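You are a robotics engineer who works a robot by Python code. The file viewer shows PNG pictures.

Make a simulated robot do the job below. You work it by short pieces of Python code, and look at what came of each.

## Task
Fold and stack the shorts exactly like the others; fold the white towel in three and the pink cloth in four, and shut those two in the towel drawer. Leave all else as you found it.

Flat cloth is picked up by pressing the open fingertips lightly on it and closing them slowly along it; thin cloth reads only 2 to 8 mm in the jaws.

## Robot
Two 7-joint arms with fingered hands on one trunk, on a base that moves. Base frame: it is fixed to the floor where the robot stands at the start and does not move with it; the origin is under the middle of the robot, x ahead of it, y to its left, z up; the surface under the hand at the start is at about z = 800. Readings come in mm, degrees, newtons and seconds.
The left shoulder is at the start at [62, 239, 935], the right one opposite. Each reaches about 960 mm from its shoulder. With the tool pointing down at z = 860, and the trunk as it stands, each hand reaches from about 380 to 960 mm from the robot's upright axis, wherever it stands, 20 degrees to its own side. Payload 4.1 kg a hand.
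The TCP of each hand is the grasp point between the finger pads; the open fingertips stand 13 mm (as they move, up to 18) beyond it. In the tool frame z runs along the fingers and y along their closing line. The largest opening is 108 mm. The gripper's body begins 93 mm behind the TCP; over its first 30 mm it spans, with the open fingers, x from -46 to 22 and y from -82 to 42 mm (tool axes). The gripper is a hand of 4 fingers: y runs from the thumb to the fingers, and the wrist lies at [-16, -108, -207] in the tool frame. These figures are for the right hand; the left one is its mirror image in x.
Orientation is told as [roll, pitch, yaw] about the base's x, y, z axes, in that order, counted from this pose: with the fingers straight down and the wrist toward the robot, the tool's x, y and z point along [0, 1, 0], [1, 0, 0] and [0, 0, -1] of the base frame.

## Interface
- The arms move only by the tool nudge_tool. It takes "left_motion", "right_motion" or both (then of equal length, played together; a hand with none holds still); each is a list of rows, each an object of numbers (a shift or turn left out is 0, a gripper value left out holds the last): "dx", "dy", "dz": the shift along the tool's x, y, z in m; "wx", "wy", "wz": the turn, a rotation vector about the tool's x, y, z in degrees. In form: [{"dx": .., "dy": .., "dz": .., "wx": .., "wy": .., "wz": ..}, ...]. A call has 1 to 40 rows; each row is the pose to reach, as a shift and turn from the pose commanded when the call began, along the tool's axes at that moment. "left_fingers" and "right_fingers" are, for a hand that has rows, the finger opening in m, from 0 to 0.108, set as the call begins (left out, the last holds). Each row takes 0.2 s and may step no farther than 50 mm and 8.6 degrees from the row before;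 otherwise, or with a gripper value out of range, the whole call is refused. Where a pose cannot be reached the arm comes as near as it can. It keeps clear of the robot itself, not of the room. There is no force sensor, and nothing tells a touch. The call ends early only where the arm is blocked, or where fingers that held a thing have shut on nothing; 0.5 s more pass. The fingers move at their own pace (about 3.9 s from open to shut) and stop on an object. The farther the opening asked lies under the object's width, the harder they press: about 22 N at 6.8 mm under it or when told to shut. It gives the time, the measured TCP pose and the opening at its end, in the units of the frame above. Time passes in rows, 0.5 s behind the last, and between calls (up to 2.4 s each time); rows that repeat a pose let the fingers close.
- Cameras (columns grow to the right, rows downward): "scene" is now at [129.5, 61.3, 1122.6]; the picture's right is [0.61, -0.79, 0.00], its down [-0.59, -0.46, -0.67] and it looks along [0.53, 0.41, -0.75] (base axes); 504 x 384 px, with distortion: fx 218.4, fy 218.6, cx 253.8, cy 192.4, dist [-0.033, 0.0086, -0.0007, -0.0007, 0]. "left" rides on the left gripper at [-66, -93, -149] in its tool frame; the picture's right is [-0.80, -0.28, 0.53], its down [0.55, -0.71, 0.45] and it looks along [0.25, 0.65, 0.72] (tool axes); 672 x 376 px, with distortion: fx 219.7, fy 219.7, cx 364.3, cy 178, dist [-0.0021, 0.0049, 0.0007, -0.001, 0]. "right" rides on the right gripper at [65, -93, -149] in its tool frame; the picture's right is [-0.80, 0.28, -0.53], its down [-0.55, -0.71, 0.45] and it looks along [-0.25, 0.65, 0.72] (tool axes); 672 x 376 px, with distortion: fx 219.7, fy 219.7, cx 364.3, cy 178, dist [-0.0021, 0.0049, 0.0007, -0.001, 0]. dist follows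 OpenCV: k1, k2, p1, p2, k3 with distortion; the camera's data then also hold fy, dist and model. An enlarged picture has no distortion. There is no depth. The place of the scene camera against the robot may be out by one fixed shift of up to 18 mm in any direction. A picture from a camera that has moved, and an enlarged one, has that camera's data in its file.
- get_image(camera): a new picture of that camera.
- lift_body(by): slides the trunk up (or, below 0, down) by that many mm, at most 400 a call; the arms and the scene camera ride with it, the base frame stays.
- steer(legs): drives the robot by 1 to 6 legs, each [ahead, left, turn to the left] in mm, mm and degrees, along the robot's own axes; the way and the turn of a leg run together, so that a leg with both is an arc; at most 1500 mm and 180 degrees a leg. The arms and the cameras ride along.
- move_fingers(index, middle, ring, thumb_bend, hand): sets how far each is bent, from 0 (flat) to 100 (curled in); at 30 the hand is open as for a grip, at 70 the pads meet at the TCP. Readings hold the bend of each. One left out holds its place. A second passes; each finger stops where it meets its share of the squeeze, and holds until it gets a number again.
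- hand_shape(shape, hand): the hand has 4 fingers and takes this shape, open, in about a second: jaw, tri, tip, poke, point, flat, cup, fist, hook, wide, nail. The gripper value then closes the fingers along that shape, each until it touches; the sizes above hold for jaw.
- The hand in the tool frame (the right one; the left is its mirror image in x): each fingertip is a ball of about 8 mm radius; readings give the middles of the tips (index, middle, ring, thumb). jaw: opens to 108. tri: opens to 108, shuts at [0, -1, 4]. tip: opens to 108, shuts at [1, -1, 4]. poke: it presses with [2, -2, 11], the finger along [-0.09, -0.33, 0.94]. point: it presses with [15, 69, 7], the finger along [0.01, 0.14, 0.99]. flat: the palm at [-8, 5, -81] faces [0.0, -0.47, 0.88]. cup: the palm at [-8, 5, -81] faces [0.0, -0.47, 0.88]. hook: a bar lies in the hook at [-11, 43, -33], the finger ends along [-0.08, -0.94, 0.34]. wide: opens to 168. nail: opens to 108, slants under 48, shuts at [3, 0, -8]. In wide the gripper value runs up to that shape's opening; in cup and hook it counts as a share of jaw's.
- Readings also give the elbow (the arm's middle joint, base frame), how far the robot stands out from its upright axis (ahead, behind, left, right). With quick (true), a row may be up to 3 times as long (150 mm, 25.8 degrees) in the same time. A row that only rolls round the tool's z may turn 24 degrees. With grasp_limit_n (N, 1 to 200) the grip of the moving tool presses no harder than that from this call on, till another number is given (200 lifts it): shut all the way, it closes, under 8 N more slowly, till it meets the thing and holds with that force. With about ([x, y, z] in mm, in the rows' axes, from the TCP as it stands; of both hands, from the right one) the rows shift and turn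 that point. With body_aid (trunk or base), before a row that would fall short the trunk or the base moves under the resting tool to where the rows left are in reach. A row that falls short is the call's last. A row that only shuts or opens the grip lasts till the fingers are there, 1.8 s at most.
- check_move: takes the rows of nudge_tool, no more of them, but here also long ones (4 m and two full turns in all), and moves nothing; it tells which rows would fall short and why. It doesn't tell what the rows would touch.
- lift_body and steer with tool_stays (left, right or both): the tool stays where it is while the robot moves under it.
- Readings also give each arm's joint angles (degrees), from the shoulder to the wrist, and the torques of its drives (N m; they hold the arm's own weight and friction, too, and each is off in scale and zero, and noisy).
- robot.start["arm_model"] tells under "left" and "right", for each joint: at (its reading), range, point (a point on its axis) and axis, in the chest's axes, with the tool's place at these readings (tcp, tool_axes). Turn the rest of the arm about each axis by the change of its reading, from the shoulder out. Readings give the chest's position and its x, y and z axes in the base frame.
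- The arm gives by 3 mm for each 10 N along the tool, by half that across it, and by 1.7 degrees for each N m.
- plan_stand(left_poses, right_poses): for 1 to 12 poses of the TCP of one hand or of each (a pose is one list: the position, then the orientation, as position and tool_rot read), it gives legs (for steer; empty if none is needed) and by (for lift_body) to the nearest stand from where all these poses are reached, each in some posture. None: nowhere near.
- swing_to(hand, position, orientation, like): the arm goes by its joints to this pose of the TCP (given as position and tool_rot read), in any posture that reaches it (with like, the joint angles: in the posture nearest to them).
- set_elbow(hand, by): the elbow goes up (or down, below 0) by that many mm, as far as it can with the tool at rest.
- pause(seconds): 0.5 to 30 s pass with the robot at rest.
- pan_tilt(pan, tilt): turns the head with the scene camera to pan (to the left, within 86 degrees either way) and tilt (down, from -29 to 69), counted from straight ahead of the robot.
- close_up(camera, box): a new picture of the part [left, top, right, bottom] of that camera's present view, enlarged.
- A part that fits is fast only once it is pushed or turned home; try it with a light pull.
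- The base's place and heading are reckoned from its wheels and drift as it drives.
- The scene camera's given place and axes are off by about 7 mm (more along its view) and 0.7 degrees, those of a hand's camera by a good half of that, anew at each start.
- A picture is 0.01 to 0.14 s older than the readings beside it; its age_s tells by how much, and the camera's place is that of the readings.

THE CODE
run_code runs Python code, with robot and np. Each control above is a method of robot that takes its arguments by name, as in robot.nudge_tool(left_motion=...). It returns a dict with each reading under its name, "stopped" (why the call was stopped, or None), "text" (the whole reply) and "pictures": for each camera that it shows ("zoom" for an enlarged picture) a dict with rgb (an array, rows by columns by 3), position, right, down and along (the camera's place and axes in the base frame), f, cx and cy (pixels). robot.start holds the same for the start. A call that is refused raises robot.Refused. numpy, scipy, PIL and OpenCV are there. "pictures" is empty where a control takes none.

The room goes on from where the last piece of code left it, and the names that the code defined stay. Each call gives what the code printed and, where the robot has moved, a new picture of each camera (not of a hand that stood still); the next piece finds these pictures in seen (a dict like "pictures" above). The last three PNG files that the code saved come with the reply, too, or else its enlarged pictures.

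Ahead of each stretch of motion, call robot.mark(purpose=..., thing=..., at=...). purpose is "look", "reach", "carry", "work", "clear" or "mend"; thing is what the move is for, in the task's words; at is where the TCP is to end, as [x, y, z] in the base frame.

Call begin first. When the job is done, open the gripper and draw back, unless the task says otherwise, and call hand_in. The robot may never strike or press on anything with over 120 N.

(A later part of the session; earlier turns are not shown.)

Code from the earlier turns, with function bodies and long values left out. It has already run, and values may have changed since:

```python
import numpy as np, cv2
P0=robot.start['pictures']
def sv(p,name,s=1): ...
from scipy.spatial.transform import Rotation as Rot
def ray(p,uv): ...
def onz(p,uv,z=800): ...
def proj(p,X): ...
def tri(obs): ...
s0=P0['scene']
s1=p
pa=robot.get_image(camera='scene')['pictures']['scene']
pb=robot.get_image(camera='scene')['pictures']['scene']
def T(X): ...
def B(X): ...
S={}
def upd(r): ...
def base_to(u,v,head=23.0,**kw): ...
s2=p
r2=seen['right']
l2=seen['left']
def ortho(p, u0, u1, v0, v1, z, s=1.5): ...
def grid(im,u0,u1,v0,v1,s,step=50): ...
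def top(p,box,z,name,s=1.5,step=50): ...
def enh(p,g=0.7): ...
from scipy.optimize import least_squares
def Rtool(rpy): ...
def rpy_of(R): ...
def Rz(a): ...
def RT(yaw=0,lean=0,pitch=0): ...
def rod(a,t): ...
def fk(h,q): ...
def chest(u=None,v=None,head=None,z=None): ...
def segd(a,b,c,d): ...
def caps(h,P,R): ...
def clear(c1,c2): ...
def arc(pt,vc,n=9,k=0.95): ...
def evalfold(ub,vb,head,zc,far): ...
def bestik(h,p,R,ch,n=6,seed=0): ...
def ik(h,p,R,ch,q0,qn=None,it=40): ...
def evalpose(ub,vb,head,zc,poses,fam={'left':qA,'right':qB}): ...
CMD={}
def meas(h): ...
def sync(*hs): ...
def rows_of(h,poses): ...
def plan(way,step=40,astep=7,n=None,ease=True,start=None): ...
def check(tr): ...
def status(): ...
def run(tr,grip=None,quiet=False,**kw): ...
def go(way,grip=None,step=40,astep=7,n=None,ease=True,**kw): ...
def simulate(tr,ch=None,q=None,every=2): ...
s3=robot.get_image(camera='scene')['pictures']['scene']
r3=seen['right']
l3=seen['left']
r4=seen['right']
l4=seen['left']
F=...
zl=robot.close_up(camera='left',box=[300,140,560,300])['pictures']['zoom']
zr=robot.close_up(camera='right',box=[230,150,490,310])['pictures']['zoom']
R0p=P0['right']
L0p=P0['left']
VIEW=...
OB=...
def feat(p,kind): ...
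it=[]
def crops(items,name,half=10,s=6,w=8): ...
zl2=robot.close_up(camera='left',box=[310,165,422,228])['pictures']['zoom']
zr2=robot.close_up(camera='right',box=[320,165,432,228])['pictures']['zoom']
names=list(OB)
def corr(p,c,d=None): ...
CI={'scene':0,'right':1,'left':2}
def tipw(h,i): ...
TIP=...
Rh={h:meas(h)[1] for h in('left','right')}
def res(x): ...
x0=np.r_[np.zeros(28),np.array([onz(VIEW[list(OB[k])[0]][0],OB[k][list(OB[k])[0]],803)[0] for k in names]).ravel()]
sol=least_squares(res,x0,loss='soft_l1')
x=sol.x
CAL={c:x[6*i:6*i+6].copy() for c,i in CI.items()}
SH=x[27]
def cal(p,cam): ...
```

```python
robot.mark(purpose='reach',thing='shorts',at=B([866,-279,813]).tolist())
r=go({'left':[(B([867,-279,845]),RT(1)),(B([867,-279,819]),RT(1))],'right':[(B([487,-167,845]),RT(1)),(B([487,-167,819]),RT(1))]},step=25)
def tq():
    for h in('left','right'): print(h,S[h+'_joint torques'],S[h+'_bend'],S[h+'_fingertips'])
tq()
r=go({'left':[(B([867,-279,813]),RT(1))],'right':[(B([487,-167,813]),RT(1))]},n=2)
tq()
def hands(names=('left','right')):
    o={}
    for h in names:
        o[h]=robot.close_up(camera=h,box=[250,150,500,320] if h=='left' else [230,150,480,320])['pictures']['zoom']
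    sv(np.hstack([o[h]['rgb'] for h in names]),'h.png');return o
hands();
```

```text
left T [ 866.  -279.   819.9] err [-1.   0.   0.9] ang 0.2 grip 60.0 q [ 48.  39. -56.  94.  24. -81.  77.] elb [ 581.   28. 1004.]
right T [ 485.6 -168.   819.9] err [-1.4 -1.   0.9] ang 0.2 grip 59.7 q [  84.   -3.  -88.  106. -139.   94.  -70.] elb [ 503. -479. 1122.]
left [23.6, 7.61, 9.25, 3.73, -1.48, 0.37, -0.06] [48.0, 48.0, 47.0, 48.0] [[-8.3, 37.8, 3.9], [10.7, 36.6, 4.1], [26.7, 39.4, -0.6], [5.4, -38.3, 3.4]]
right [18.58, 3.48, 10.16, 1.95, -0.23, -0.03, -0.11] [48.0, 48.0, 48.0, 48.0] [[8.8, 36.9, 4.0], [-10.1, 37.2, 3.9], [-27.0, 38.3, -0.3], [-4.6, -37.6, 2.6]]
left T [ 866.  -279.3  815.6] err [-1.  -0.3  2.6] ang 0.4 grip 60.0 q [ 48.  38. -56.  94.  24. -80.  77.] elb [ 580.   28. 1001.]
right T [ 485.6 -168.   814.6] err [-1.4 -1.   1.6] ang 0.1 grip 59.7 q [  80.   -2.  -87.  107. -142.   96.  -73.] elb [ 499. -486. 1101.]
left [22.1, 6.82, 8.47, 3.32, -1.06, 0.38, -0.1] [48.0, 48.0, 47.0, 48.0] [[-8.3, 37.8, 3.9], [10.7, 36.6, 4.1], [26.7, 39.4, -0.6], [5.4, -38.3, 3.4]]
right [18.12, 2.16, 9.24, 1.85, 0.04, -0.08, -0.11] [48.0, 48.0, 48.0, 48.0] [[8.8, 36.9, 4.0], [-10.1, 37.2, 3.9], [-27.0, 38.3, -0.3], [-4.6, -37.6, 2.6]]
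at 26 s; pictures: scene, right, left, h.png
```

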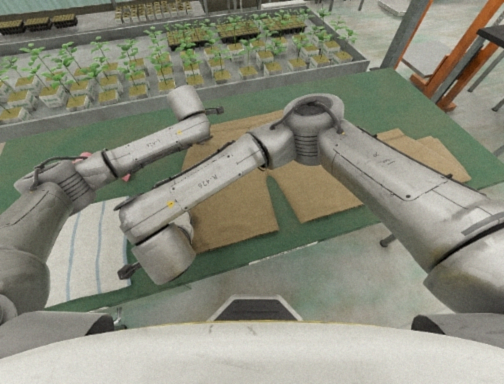

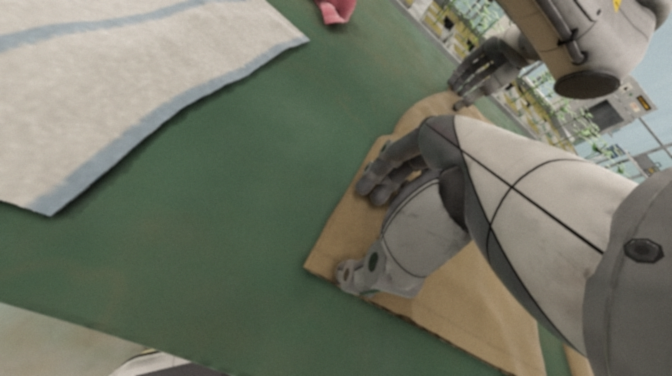

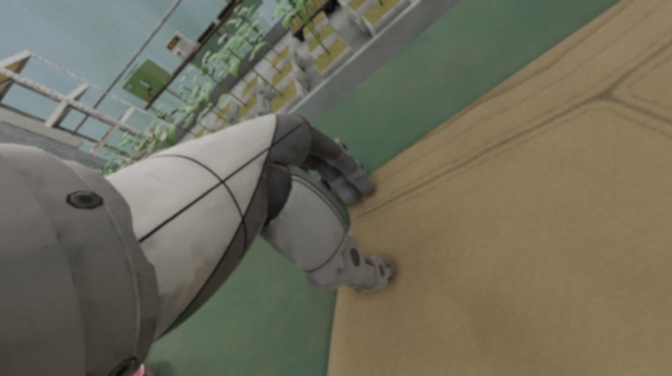

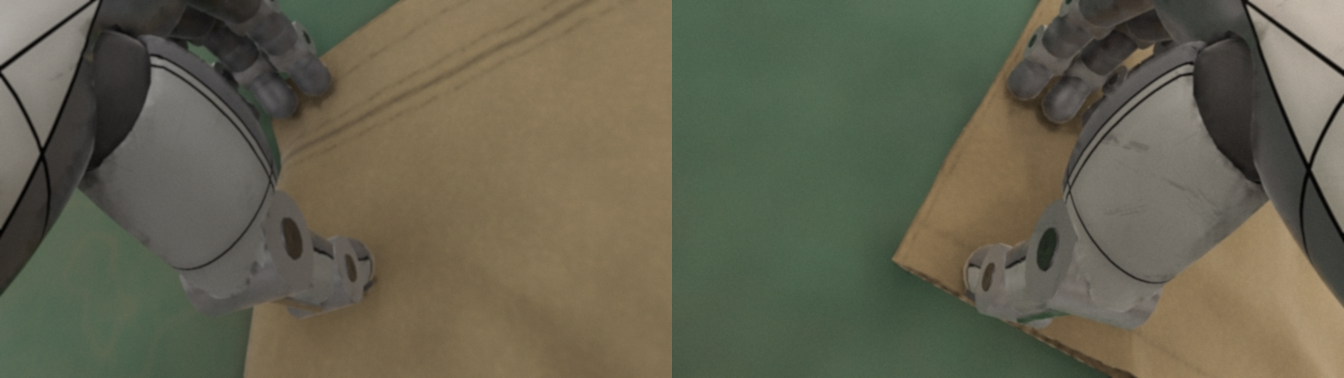

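```python
robot.mark(purpose='work',thing='shorts',at=B([867,-279,812]).tolist())
pl=(B([867,-279,812]),RT(1));pr=(B([487,-167,811]),RT(1))
r=run({'left':[pl]*11,'right':[pr]*11},{'left':0,'right':0})
print(S['time_s']);tq();hands();
```

```text
left T [ 866.2 -279.6  815.8] err [-0.8 -0.6  3.8] ang 0.5 grip 0.0 q [ 48.  38. -56.  94.  24. -80.  77.] elb [ 580.   28. 1001.]
right T [ 485.8 -168.2  815.4] err [-1.2 -1.2  4.4] ang 0.1 grip 0.0 q [  80.   -2.  -87.  106. -142.   96.  -73.] elb [ 499. -486. 1102.]
28.6
left [20.65, 6.8, 7.38, 2.93, -0.46, 0.22, -0.17] [68.0, 70.0, 71.0, 68.0] [[-8.9, 4.7, 5.5], [10.1, 7.0, 5.4], [26.9, 1.9, 0.3], [0.1, -12.3, 4.6]]
right [16.43, 1.6, 7.66, 2.11, 0.68, -0.56, -0.23] [70.0, 70.0, 71.0, 69.0] [[10.3, 3.1, 5.6], [-10.4, 6.1, 5.1], [-27.3, 0.7, 0.3], [-0.2, -15.6, 4.2]]
at 29 s; pictures: scene, right, left, h.png
```

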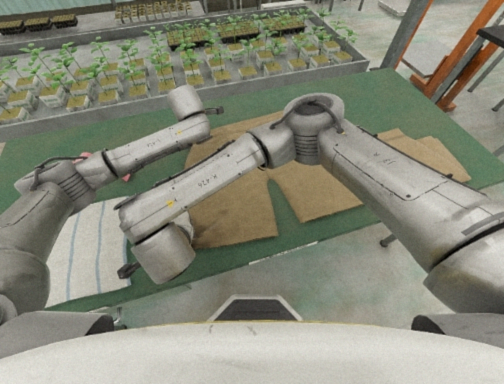

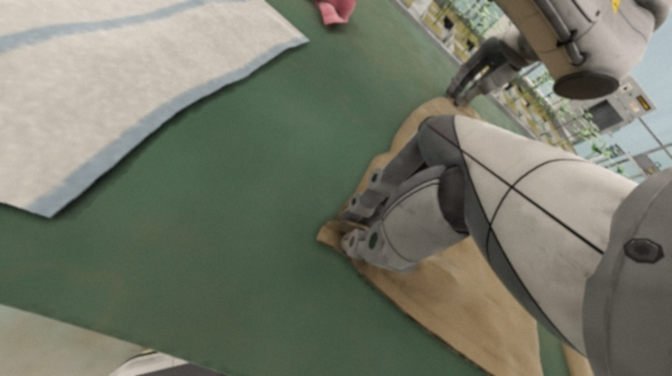

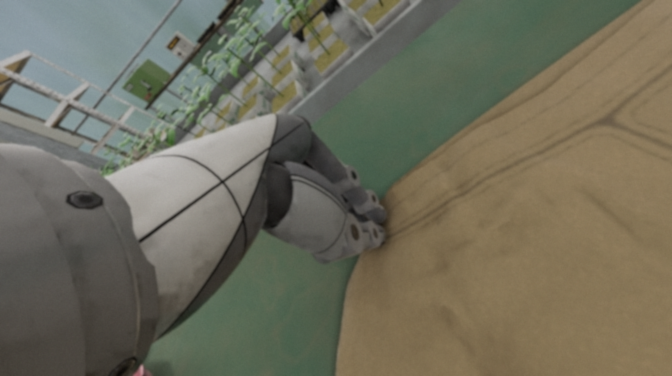

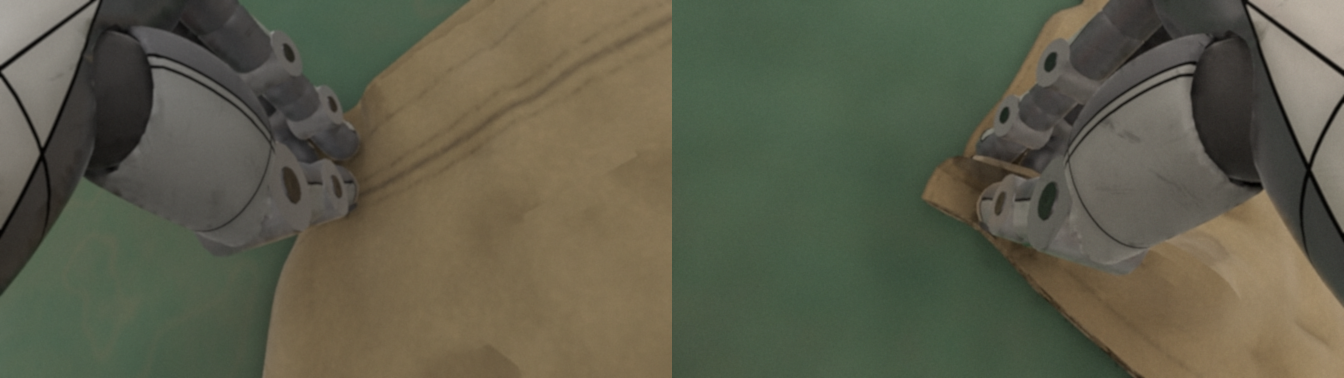

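```python
a=robot.close_up(camera='left',box=[325,185,437,265])['pictures']['zoom']
b=robot.close_up(camera='right',box=[300,190,412,270])['pictures']['zoom']
c=robot.close_up(camera='right',box=[410,62,522,126])['pictures']['zoom']
sv(enh(a),'a.png',1.5);sv(enh(b),'b.png',1.5);sv(enh(c),'c.png',1.5)
```

```text
at 30 s; pictures: a.png, b.png, c.png
```

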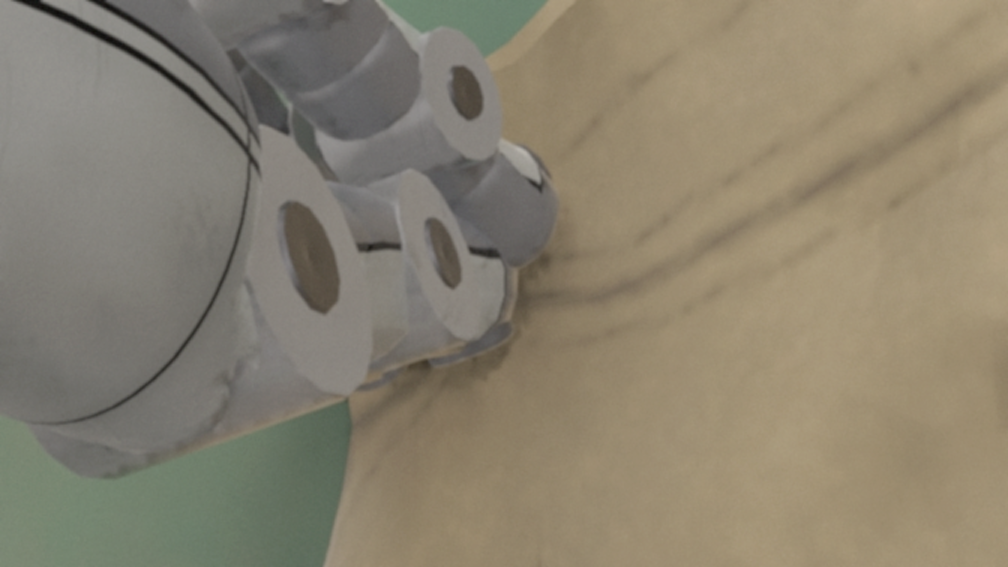

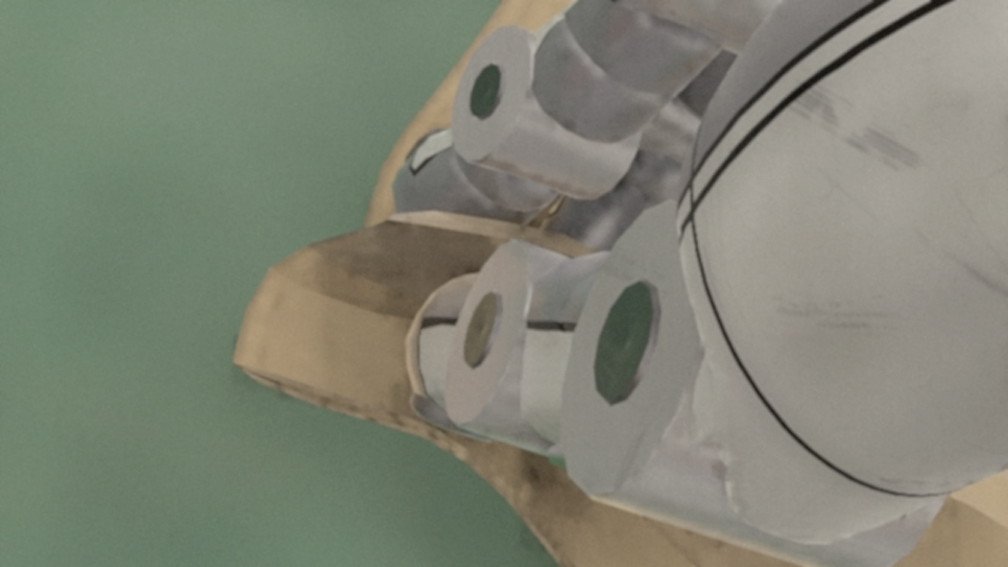

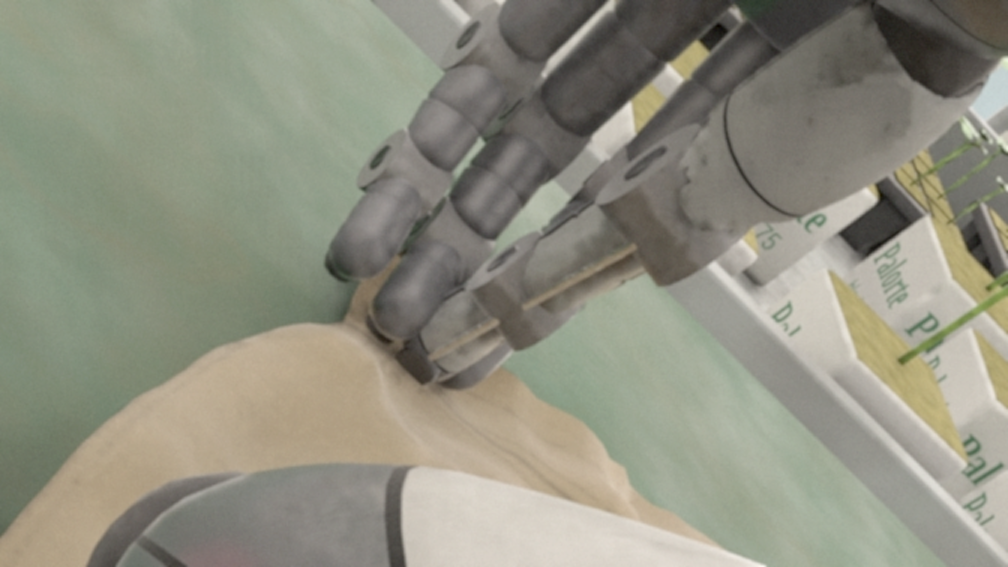

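```python
robot.mark(purpose='mend',thing='shorts',at=B([862,-282,811]).tolist())
pl=(B([867,-279,813.5]),RT(1))
r=run({'left':[pl]*10},{'left':60})
r=go({'left':[(B([864,-281,822]),RT(1,0,1)),(B([860,-283,818]),RT(1,0,1.6)),(B([860,-283,811]),RT(1,0,1.6))]},n=4,ease=False)
tq();print(rpy_of(Rz(-24)@meas('left')[1]))
a=robot.close_up(camera='left',box=[300,160,480,300])['pictures']['zoom']
c=robot.close_up(camera='right',box=[410,62,522,126])['pictures']['zoom']
sv(enh(a),'a.png',1.5);sv(enh(c),'c.png',1.5)
```

```text
left T [ 865.4 -279.   814.7] err [-1.6 -0.   1.2] ang 0.3 grip 40.6 q [ 48.  38. -56.  94.  24. -80.  77.] elb [ 579.   28. 1001.]
right T [ 485.7 -168.1  815. ] err [-1.3 -1.1  4. ] ang 0.1 grip 0.0 q [  80.   -2.  -87.  107. -142.   96.  -73.] elb [ 499. -486. 1101.]
left T [ 858.7 -283.1  814.5] err [-1.3 -0.1  3.5] ang 0.2 grip 58.6 q [ 47.  38. -56.  95.  22. -81.  78.] elb [577.  28. 996.]
right T [ 485.7 -168.   815. ] err [-1.3 -1.   4. ] ang 0.2 grip 0.0 q [  80.   -2.  -87.  106. -142.   96.  -73.] elb [ 499. -486. 1101.]
left [20.55, 6.72, 7.64, 2.63, -0.72, 0.15, -0.17] [48.0, 48.0, 48.0, 48.0] [[-9.1, 37.2, 3.8], [10.0, 36.1, 3.8], [27.2, 38.5, 0.4], [3.2, -37.7, 2.0]]
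right [16.79, 2.57, 7.88, 1.73, 0.55, -0.24, -0.24] [70.0, 70.0, 71.0, 68.0] [[9.3, 1.4, 3.6], [-10.4, 5.0, 5.1], [-26.9, 0.2, 0.3], [0.0, -12.8, 4.7]]
[-0.1 -1.5 -0.1]
at 33 s; pictures: scene, left, a.png, c.png
```

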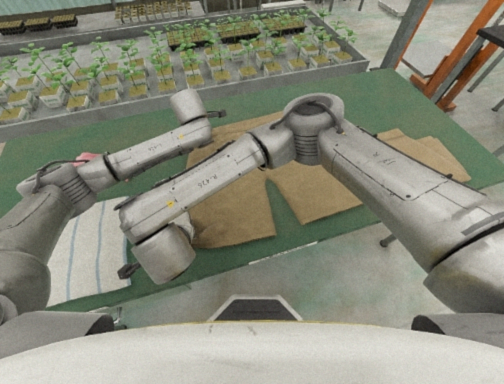

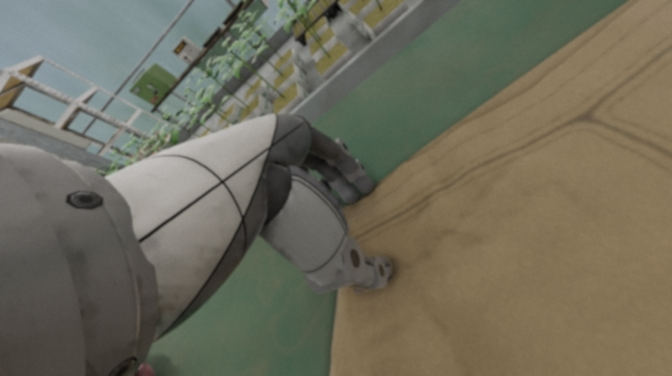

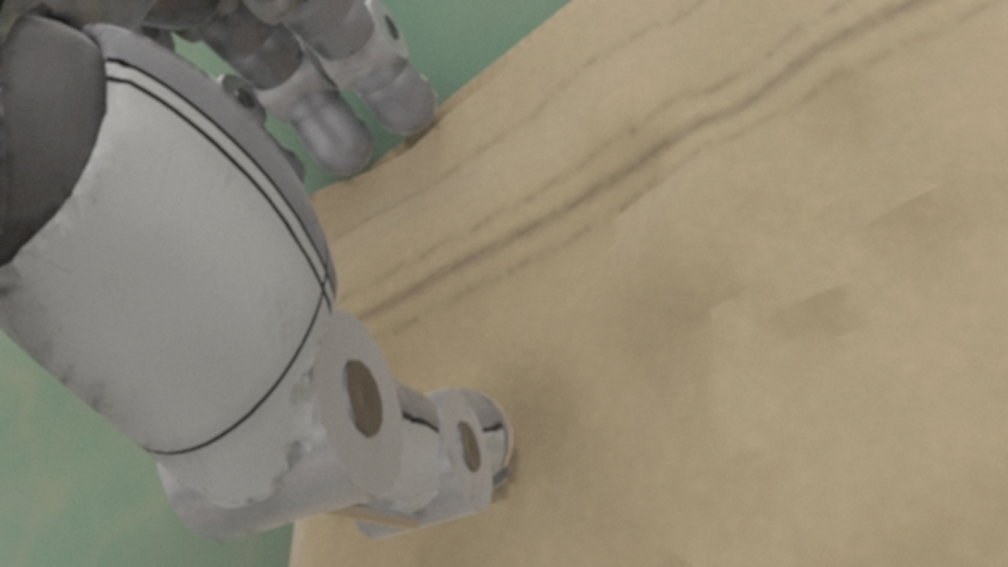

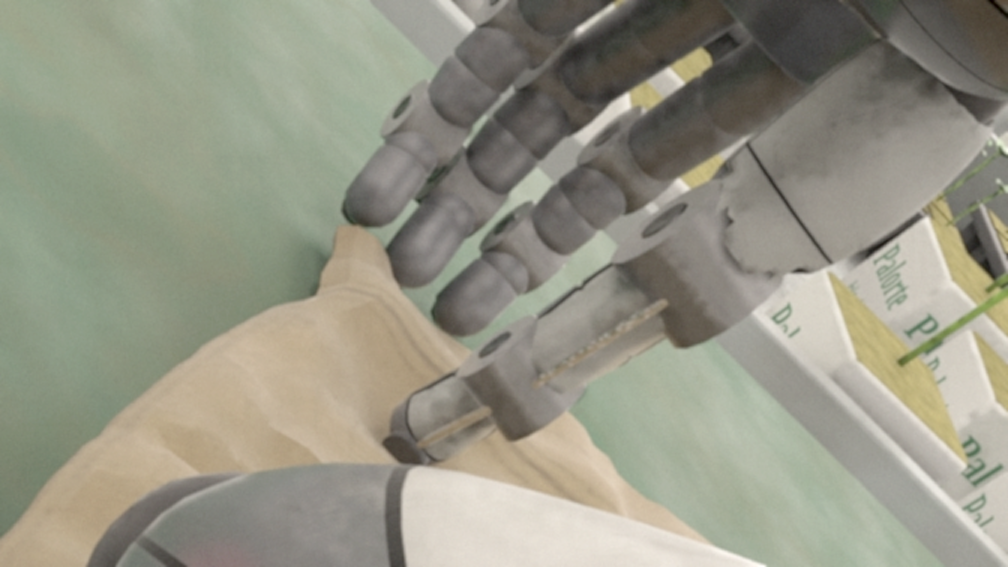

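```python
robot.mark(purpose='mend',thing='shorts',at=B([843,-284,811]).tolist())
r=go({'left':[(B([860,-283,826]),RT(1,0,1.3)),(B([843,-284,826]),RT(1,0,1.3)),(B([843,-284,811]),RT(1,0,1.3))]},n=5,ease=False)
a=robot.close_up(camera='left',box=[300,160,480,300])['pictures']['zoom'];sv(enh(a),'a.png',1)
r=run({'left':[CMD['left']]*14},{'left':0})
tq()
a=robot.close_up(camera='left',box=[300,160,480,300])['pictures']['zoom']
b=robot.close_up(camera='right',box=[300,190,412,270])['pictures']['zoom']
c=robot.close_up(camera='right',box=[410,62,522,126])['pictures']['zoom']
sv(np.hstack([enh(a),enh(b)]),'b.png');sv(enh(c),'c.png',1.5)
```

```text
left T [ 841.1 -284.7  814.9] err [-1.9 -0.7  3.9] ang 0.2 grip 61.2 q [ 46.  39. -57.  98.  21. -83.  80.] elb [572.  33. 993.]
right T [ 485.6 -168.1  815. ] err [-1.4 -1.1  4. ] ang 0.2 grip 0.0 q [  80.   -2.  -87.  106. -142.   96.  -73.] elb [ 499. -486. 1101.]
left T [ 840.2 -284.2  815.2] err [-2.8 -0.2  4.2] ang 0.2 grip 0.0 q [ 46.  39. -57.  98.  21. -83.  80.] elb [573.  34. 993.]
right T [ 485.8 -168.1  815.1] err [-1.2 -1.1  4.1] ang 0.2 grip 0.0 q [  80.   -2.  -87.  106. -142.   96.  -73.] elb [ 499. -486. 1101.]
left [20.93, 7.45, 8.24, 1.88, -1.17, 0.58, -0.05] [71.0, 72.0, 72.0, 64.0] [[-8.7, -0.8, 2.9], [9.5, -0.5, 4.3], [27.6, -0.6, 1.1], [-0.9, -16.7, 2.9]]
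right [16.37, 1.84, 7.66, 1.95, 0.62, -0.27, -0.16] [70.0, 70.0, 71.0, 68.0] [[9.3, 1.4, 3.6], [-10.4, 5.0, 5.1], [-26.9, 0.2, 0.3], [0.0, -12.8, 4.7]]
at 41 s; pictures: scene, left, a.png, b.png, c.png
```

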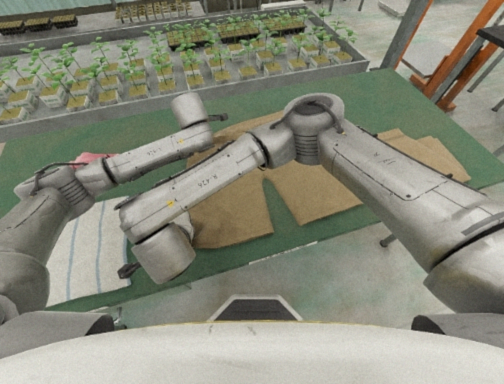

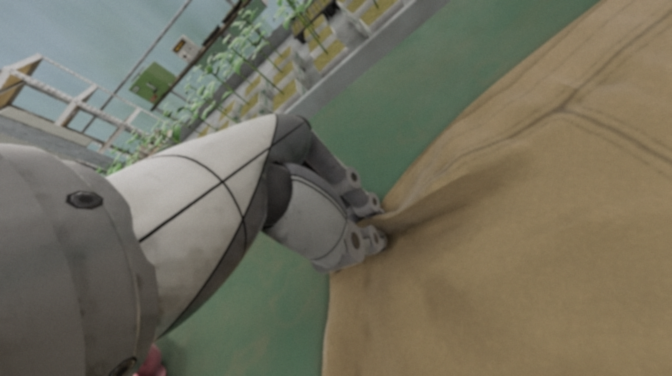

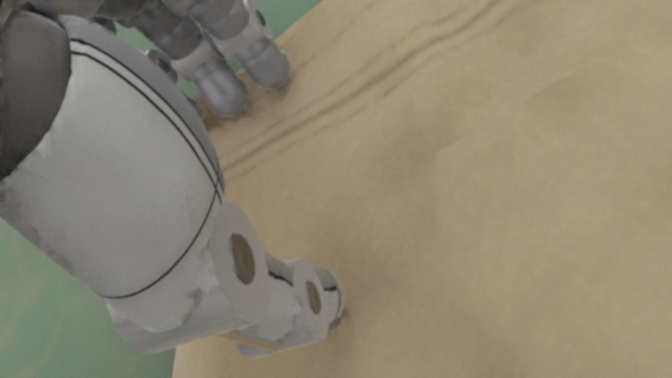

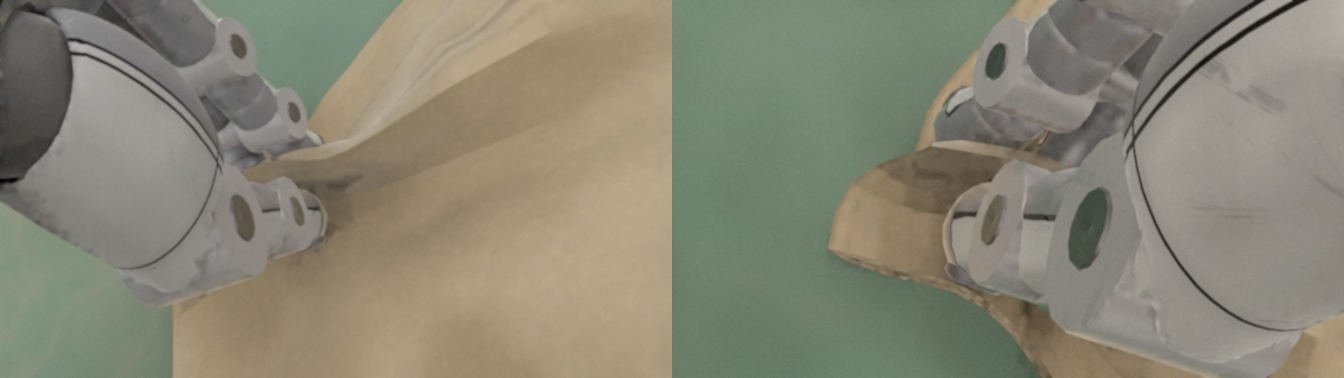

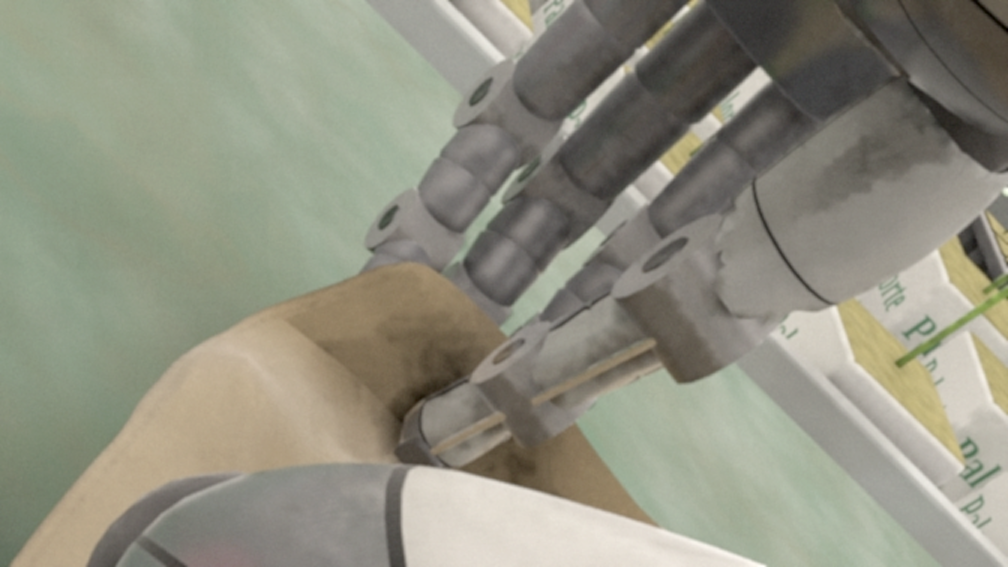

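```python
VC=-458
def fold1(th,k=0.93):
    a=np.radians(th);f=min(1,th/40)
    lean=np.interp(th,[0,30,180],[0,0,42])
    L=(B([843+5*f,VC+174*np.cos(a),816+k*174*np.sin(a)]),RT(1,lean,1.3*(1-f)))
    R=(B([487+21*f,VC+291*np.cos(a),816+k*291*np.sin(a)]),RT(1,lean,0))
    return L,R
def foldway(ths):
    w=[fold1(t) for t in ths];return {'left':[a for a,b in w],'right':[b for a,b in w]}
robot.mark(purpose='work',thing='shorts',at=fold1(90)[0][0].tolist())
r=go(foldway([8,20,32]),step=25)
tq();hands();
```

```text
left T [ 846.  -310.9  902.7] err [-1.  -0.4  0.9] ang 0.1 grip 0.0 q [ 54.  38. -53. 101.  30. -93.  78.] elb [ 604.    7. 1032.]
right T [ 502.6 -212.3  960.7] err [-1.2 -1.   1.3] ang 0.2 grip 0.0 q [  97.   10.  -75.  116. -123.   96.  -73.] elb [ 512. -534. 1233.]
left [24.84, 7.38, 9.96, 2.63, -1.68, 0.42, -0.09] [71.0, 72.0, 72.0, 64.0] [[-8.7, -0.8, 2.9], [9.5, -0.5, 4.3], [27.6, -0.6, 1.1], [-0.9, -16.7, 2.9]]
right [20.14, 5.99, 10.57, -0.53, -0.05, -0.07, -0.16] [70.0, 70.0, 71.0, 68.0] [[9.3, 1.4, 3.6], [-10.4, 5.0, 5.1], [-27.0, 1.1, 1.0], [0.0, -12.8, 4.7]]
at 43 s; pictures: scene, right, left, h.png
```

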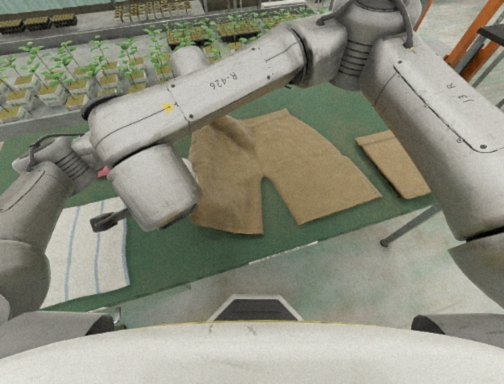

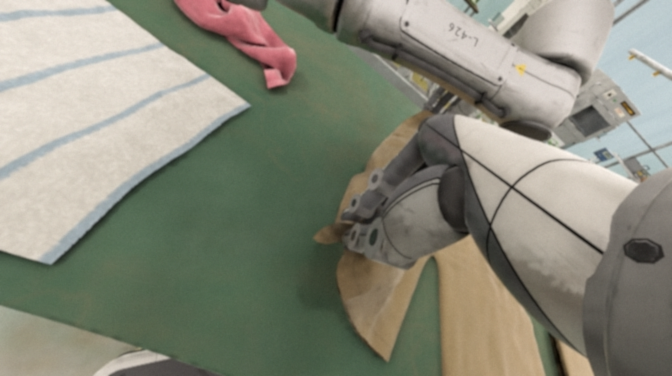

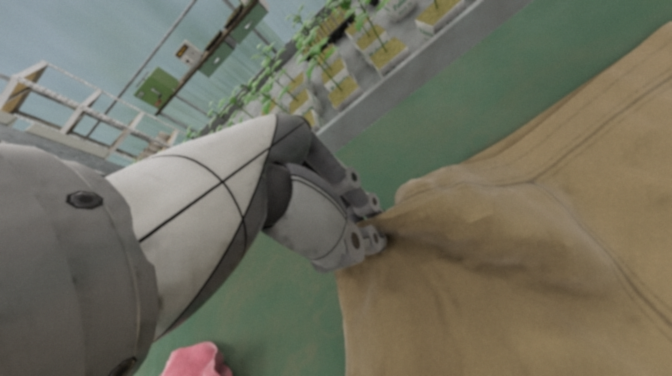

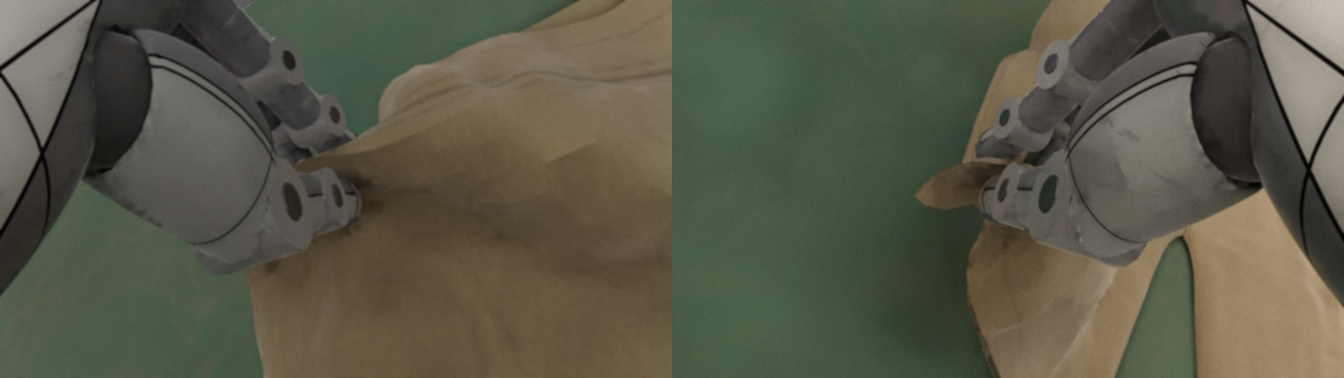

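```python
tr=plan(foldway([45,60,75,90]),step=35);c=check(tr)
if 'every row' in c['text']:
    r=run(tr);tq()
    sv(robot.get_image(camera='scene')['pictures']['scene'],'a.png',2)
```

```text
check: every row is in reach
left fingertips at the last pose, as now bent (base frame): [[961.0, -99.0, 973.0], [955.0, -82.0, 978.0], [948.0, -67.0, 986.0], [943.0, -97.0, 976.0]]
right fingertips at the last pose, as now bent (base frame): [[643.0, -214.0, 1086.0], [654.0, -231.0, 1079.0], [657.0, -247.0, 1079.0], [633.0, -229.0, 1084.0]]
left T [ 847.8 -458.3  978.4] err [-0.2 -0.3  0.6] ang 0.2 grip 0.0 q [  77.   16.  -62.   72.   34. -104.   72.] elb [ 619. -188. 1117.]
right T [ 506.4 -458.6 1087.2] err [-1.6 -0.6  0.6] ang 0.1 grip 0.0 q [  81.   67.  -53.  134. -101.   71. -103.] elb [ 305. -852. 1257.]
left [29.07, 6.13, 8.81, 1.89, -1.55, -0.03, -0.06] [71.0, 72.0, 72.0, 64.0] [[-8.7, -0.8, 2.9], [9.5, -0.5, 4.3], [27.6, -0.6, 1.1], [-0.9, -16.7, 2.9]]
right [19.52, 6.52, 9.58, -2.63, 0.23, -0.63, -0.12] [70.0, 70.0, 71.0, 69.0] [[8.9, 2.7, 4.1], [-11.9, 5.3, 6.4], [-26.6, 0.7, 1.9], [0.2, -11.3, 3.9]]
at 46 s; pictures: scene, right, left, a.png
```

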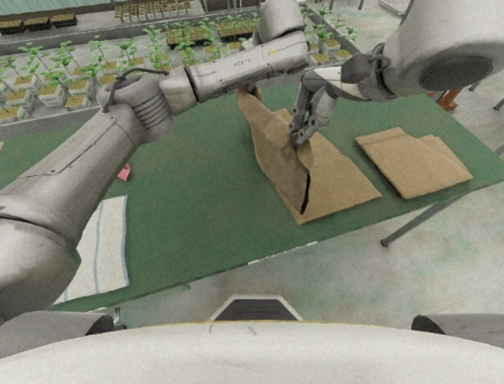

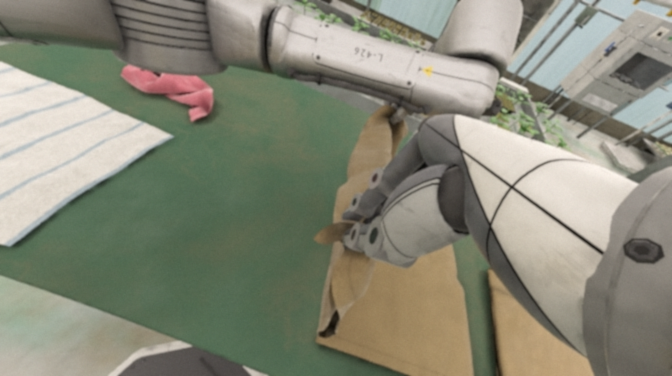

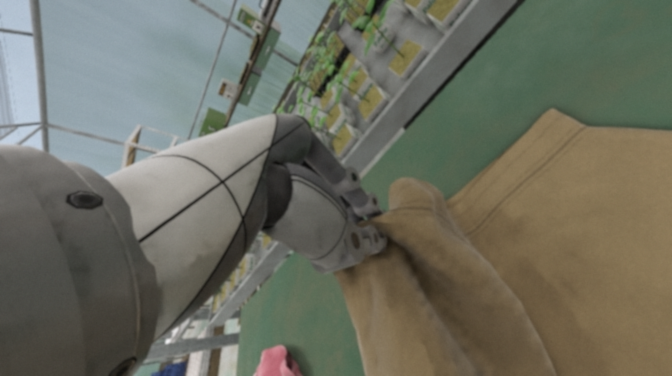

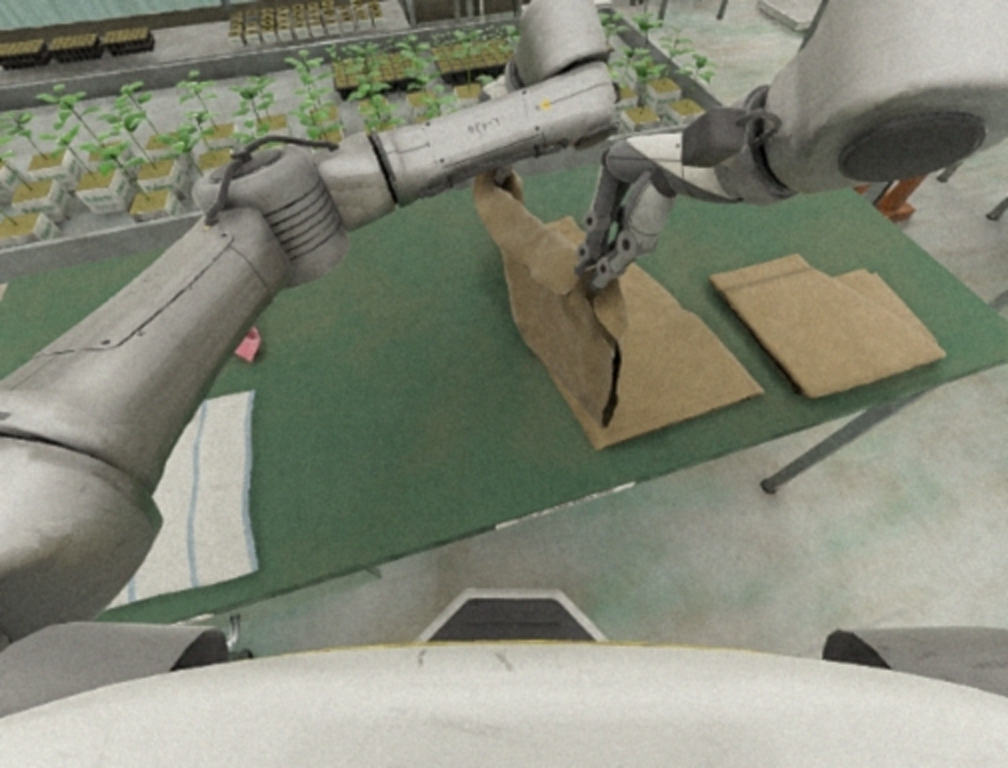

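```python
l5=seen['left'];s5=seen['scene']
print('waistR',T(onz(cal(l5,'left'),[553,108],818)),'band seam',T(onz(cal(l5,'left'),[586,126],812)),'hemR',T(onz(cal(s5,'scene'),[[381.5,196.5],[299,224]],806)))
robot.mark(purpose='work',thing='shorts',at=fold1(180)[0][0].tolist())
r=base_to(115,-560,6,tool_stays='both');status()
print(S['chest position'])
```

```text
waistR [[ 911.1 -631.   818. ]] band seam [[ 875.8 -634.2  812. ]] hemR [[ 451.6 -764.7  806. ]
 [ 438.4 -488.9  806. ]]
base [ 111.7 -551.6] 6.9
left T [ 844.3 -444.9  978.3] err [-3.7 13.1  0.5] ang 0.3 grip 0.0 q [  55.   53.  -50.  112.   36. -106.   66.] elb [ 599. -193. 1089.]
right T [ 504.1 -448.6 1086.8] err [-3.9  9.4  0.2] ang 0.4 grip 0.0 q [ 104.   16.  -62.  116. -114.   89.  -70.] elb [ 508. -839. 1296.]
[325.4, -462.8, 1178.3]
at 53 s; pictures: scene, right, left
```

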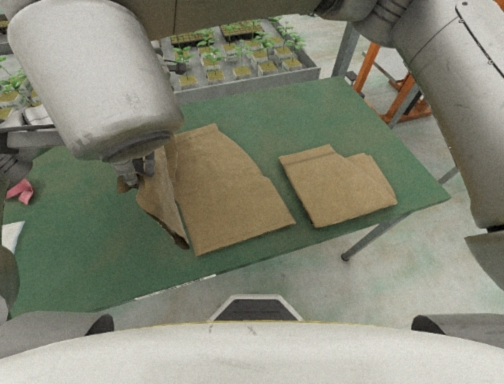

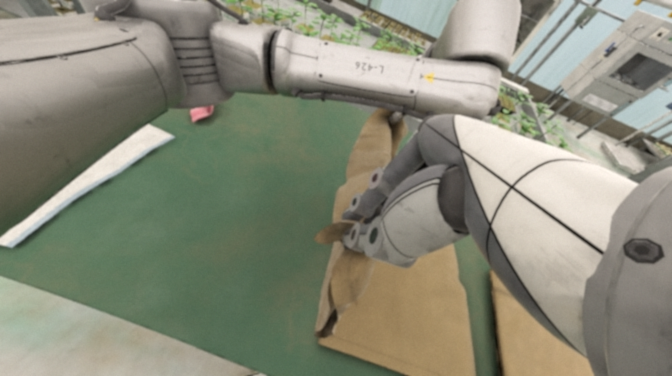

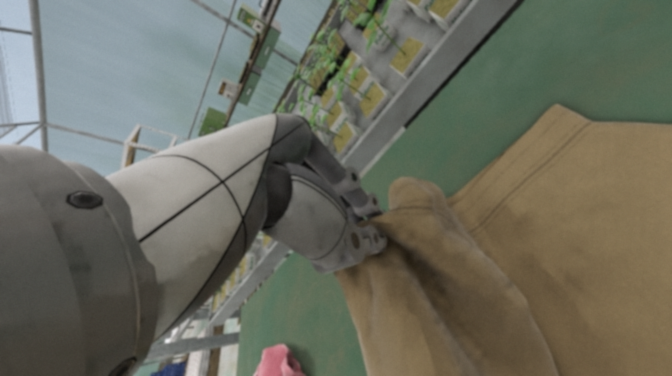

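```python
sync()
l6=seen['left'];s6=seen['scene'];r6=seen['right']
z6=robot.close_up(camera='scene',box=[130,110,410,270])['pictures']['zoom']
z6m=robot.close_up(camera='scene',box=[270,135,405,235])['pictures']['zoom'];sv(z6m,'c.png',2)
top(cal(z6,'scene'),(380,980,-1150,-380),806,'a.png',1.5)
print('waistR',T(onz(cal(l6,'left'),[557,103],818)),'band seam',T(onz(cal(l6,'left'),[590,121],812)),'hemRi',T(onz(cal(r6,'right'),[317,344],806)))
print(T(cal(z6,'scene')['position']),T(cal(s3,'scene')['position']))
```

```text
waistR [[ 910.5 -623.4  818. ]] band seam [[ 875.4 -626.3  812. ]] hemRi [[ 433.9 -479.3  806. ]]
[ 238.1 -584.3 1370.3] [ 231.3 -296.5 1376. ]
at 55 s; pictures: c.png, a.png
```

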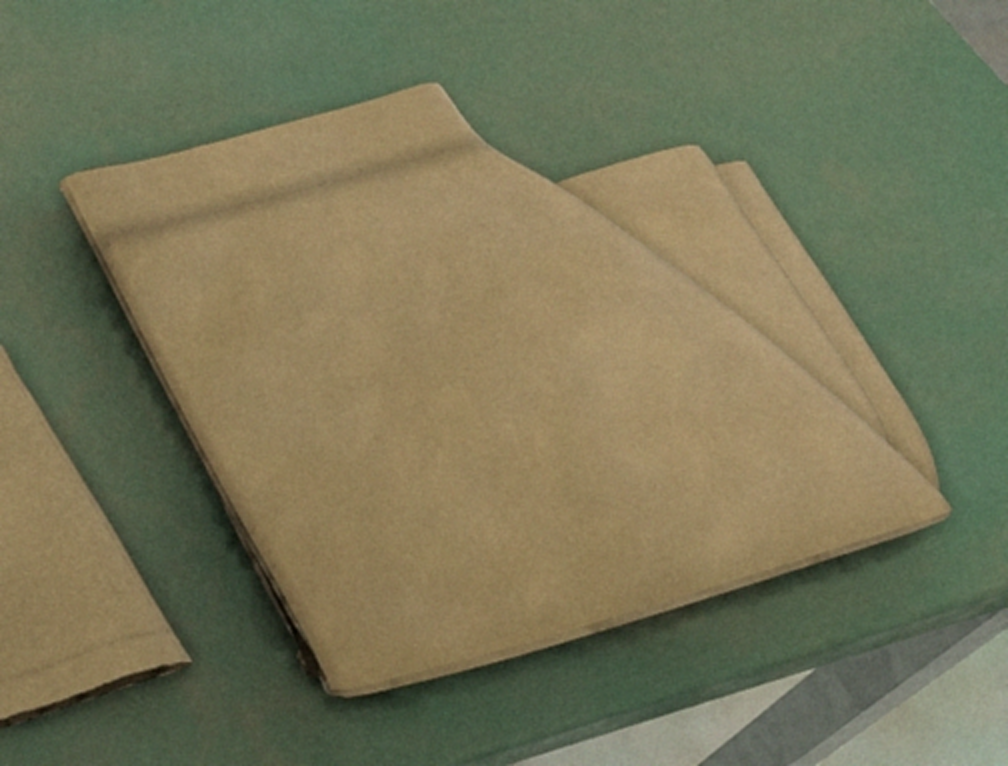

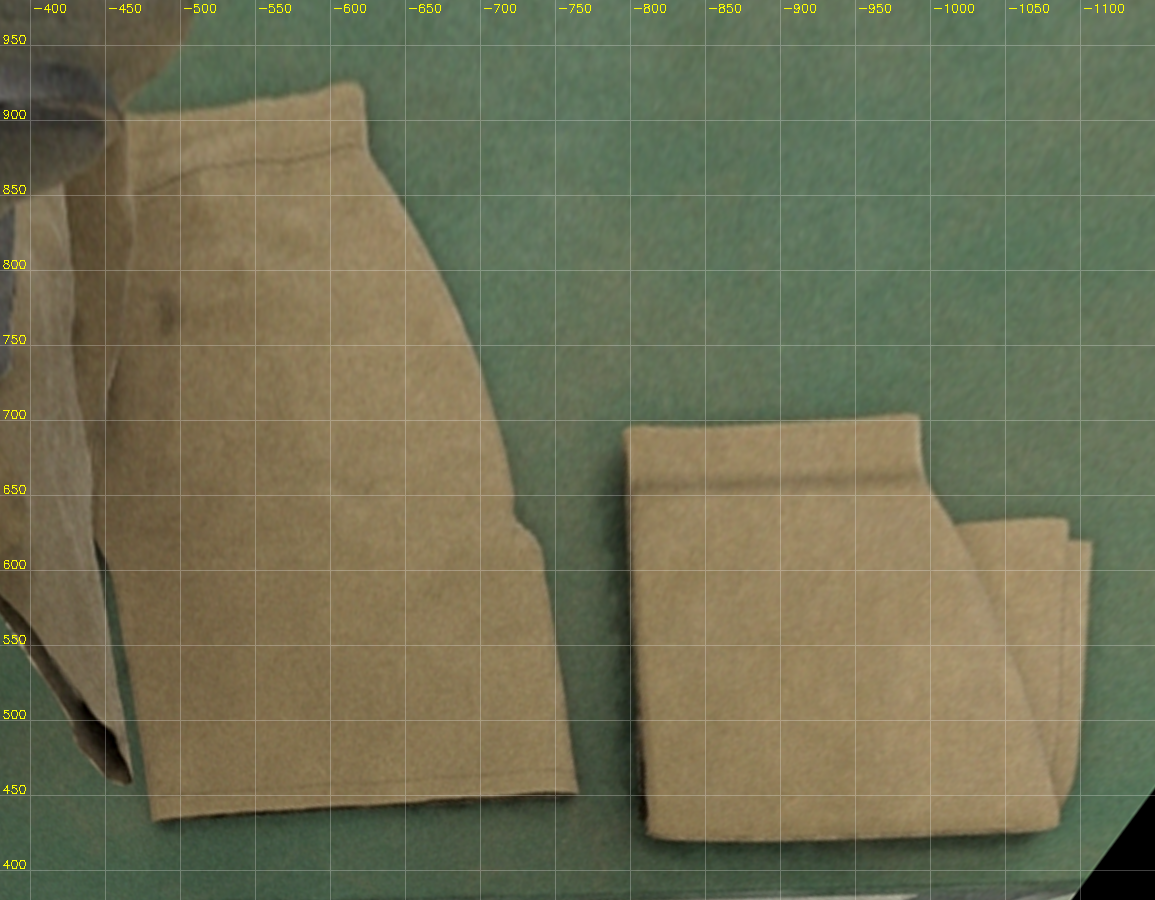

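```python
def fold1b(th,k=0.93):
    a=np.radians(th);f=(th-90)/90
    lean=np.interp(th,[90,168],[17,42])
    L=(B([845,-440+15*f+172*np.cos(a),816+k*174*np.sin(a)]),RT(1+2*f,lean))
    R=(B([506+15*f,-447+288*np.cos(a),816+k*291*np.sin(a)]),RT(1+2*f,lean))
    return L,R
w=[fold1b(t) for t in (105,120,135,150,165)]
tr=plan({'left':[a for a,b in w],'right':[b for a,b in w]},step=30);c=check(tr)
if 'every row' in c['text']:
    r=run(tr);tq();hands()
    z=robot.close_up(camera='scene',box=[130,100,360,275])['pictures']['zoom'];sv(z,'a.png',2)
```

```text
check: every row is in reach
left fingertips at the last pose, as now bent (base frame): [[1011.0, -223.0, 850.0], [1006.0, -209.0, 861.0], [1001.0, -199.0, 875.0], [994.0, -224.0, 856.0]]
right fingertips at the last pose, as now bent (base frame): [[760.0, -456.0, 888.0], [768.0, -468.0, 874.0], [770.0, -484.0, 868.0], [749.0, -470.0, 883.0]]
left T [ 844.5 -595.7  858.1] err [-0.5 -2.1  0.2] ang 0.1 grip 0.0 q [  66.   23.  -74.   77.   26. -111.   66.] elb [ 618. -404. 1049.]
right T [ 518.4 -727.3  885.7] err [-0.1 -2.1 -0.3] ang 0.2 grip 0.0 q [  53.   67.  -69.  128. -128.   30. -100.] elb [  259. -1161.  1118.]
left [27.39, 6.12, 8.82, 1.73, -1.52, -0.36, -0.14] [71.0, 72.0, 72.0, 64.0] [[-8.7, -0.8, 2.9], [9.5, -0.5, 4.3], [27.6, -0.6, 1.1], [-0.9, -16.7, 2.9]]
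right [17.64, 9.77, 10.03, 3.26, 0.57, -0.97, -0.12] [70.0, 70.0, 71.0, 69.0] [[8.9, 2.7, 4.1], [-11.9, 5.3, 6.4], [-26.6, 0.7, 1.9], [0.2, -11.3, 3.9]]
at 58 s; pictures: scene, right, left, h.png, a.png
```

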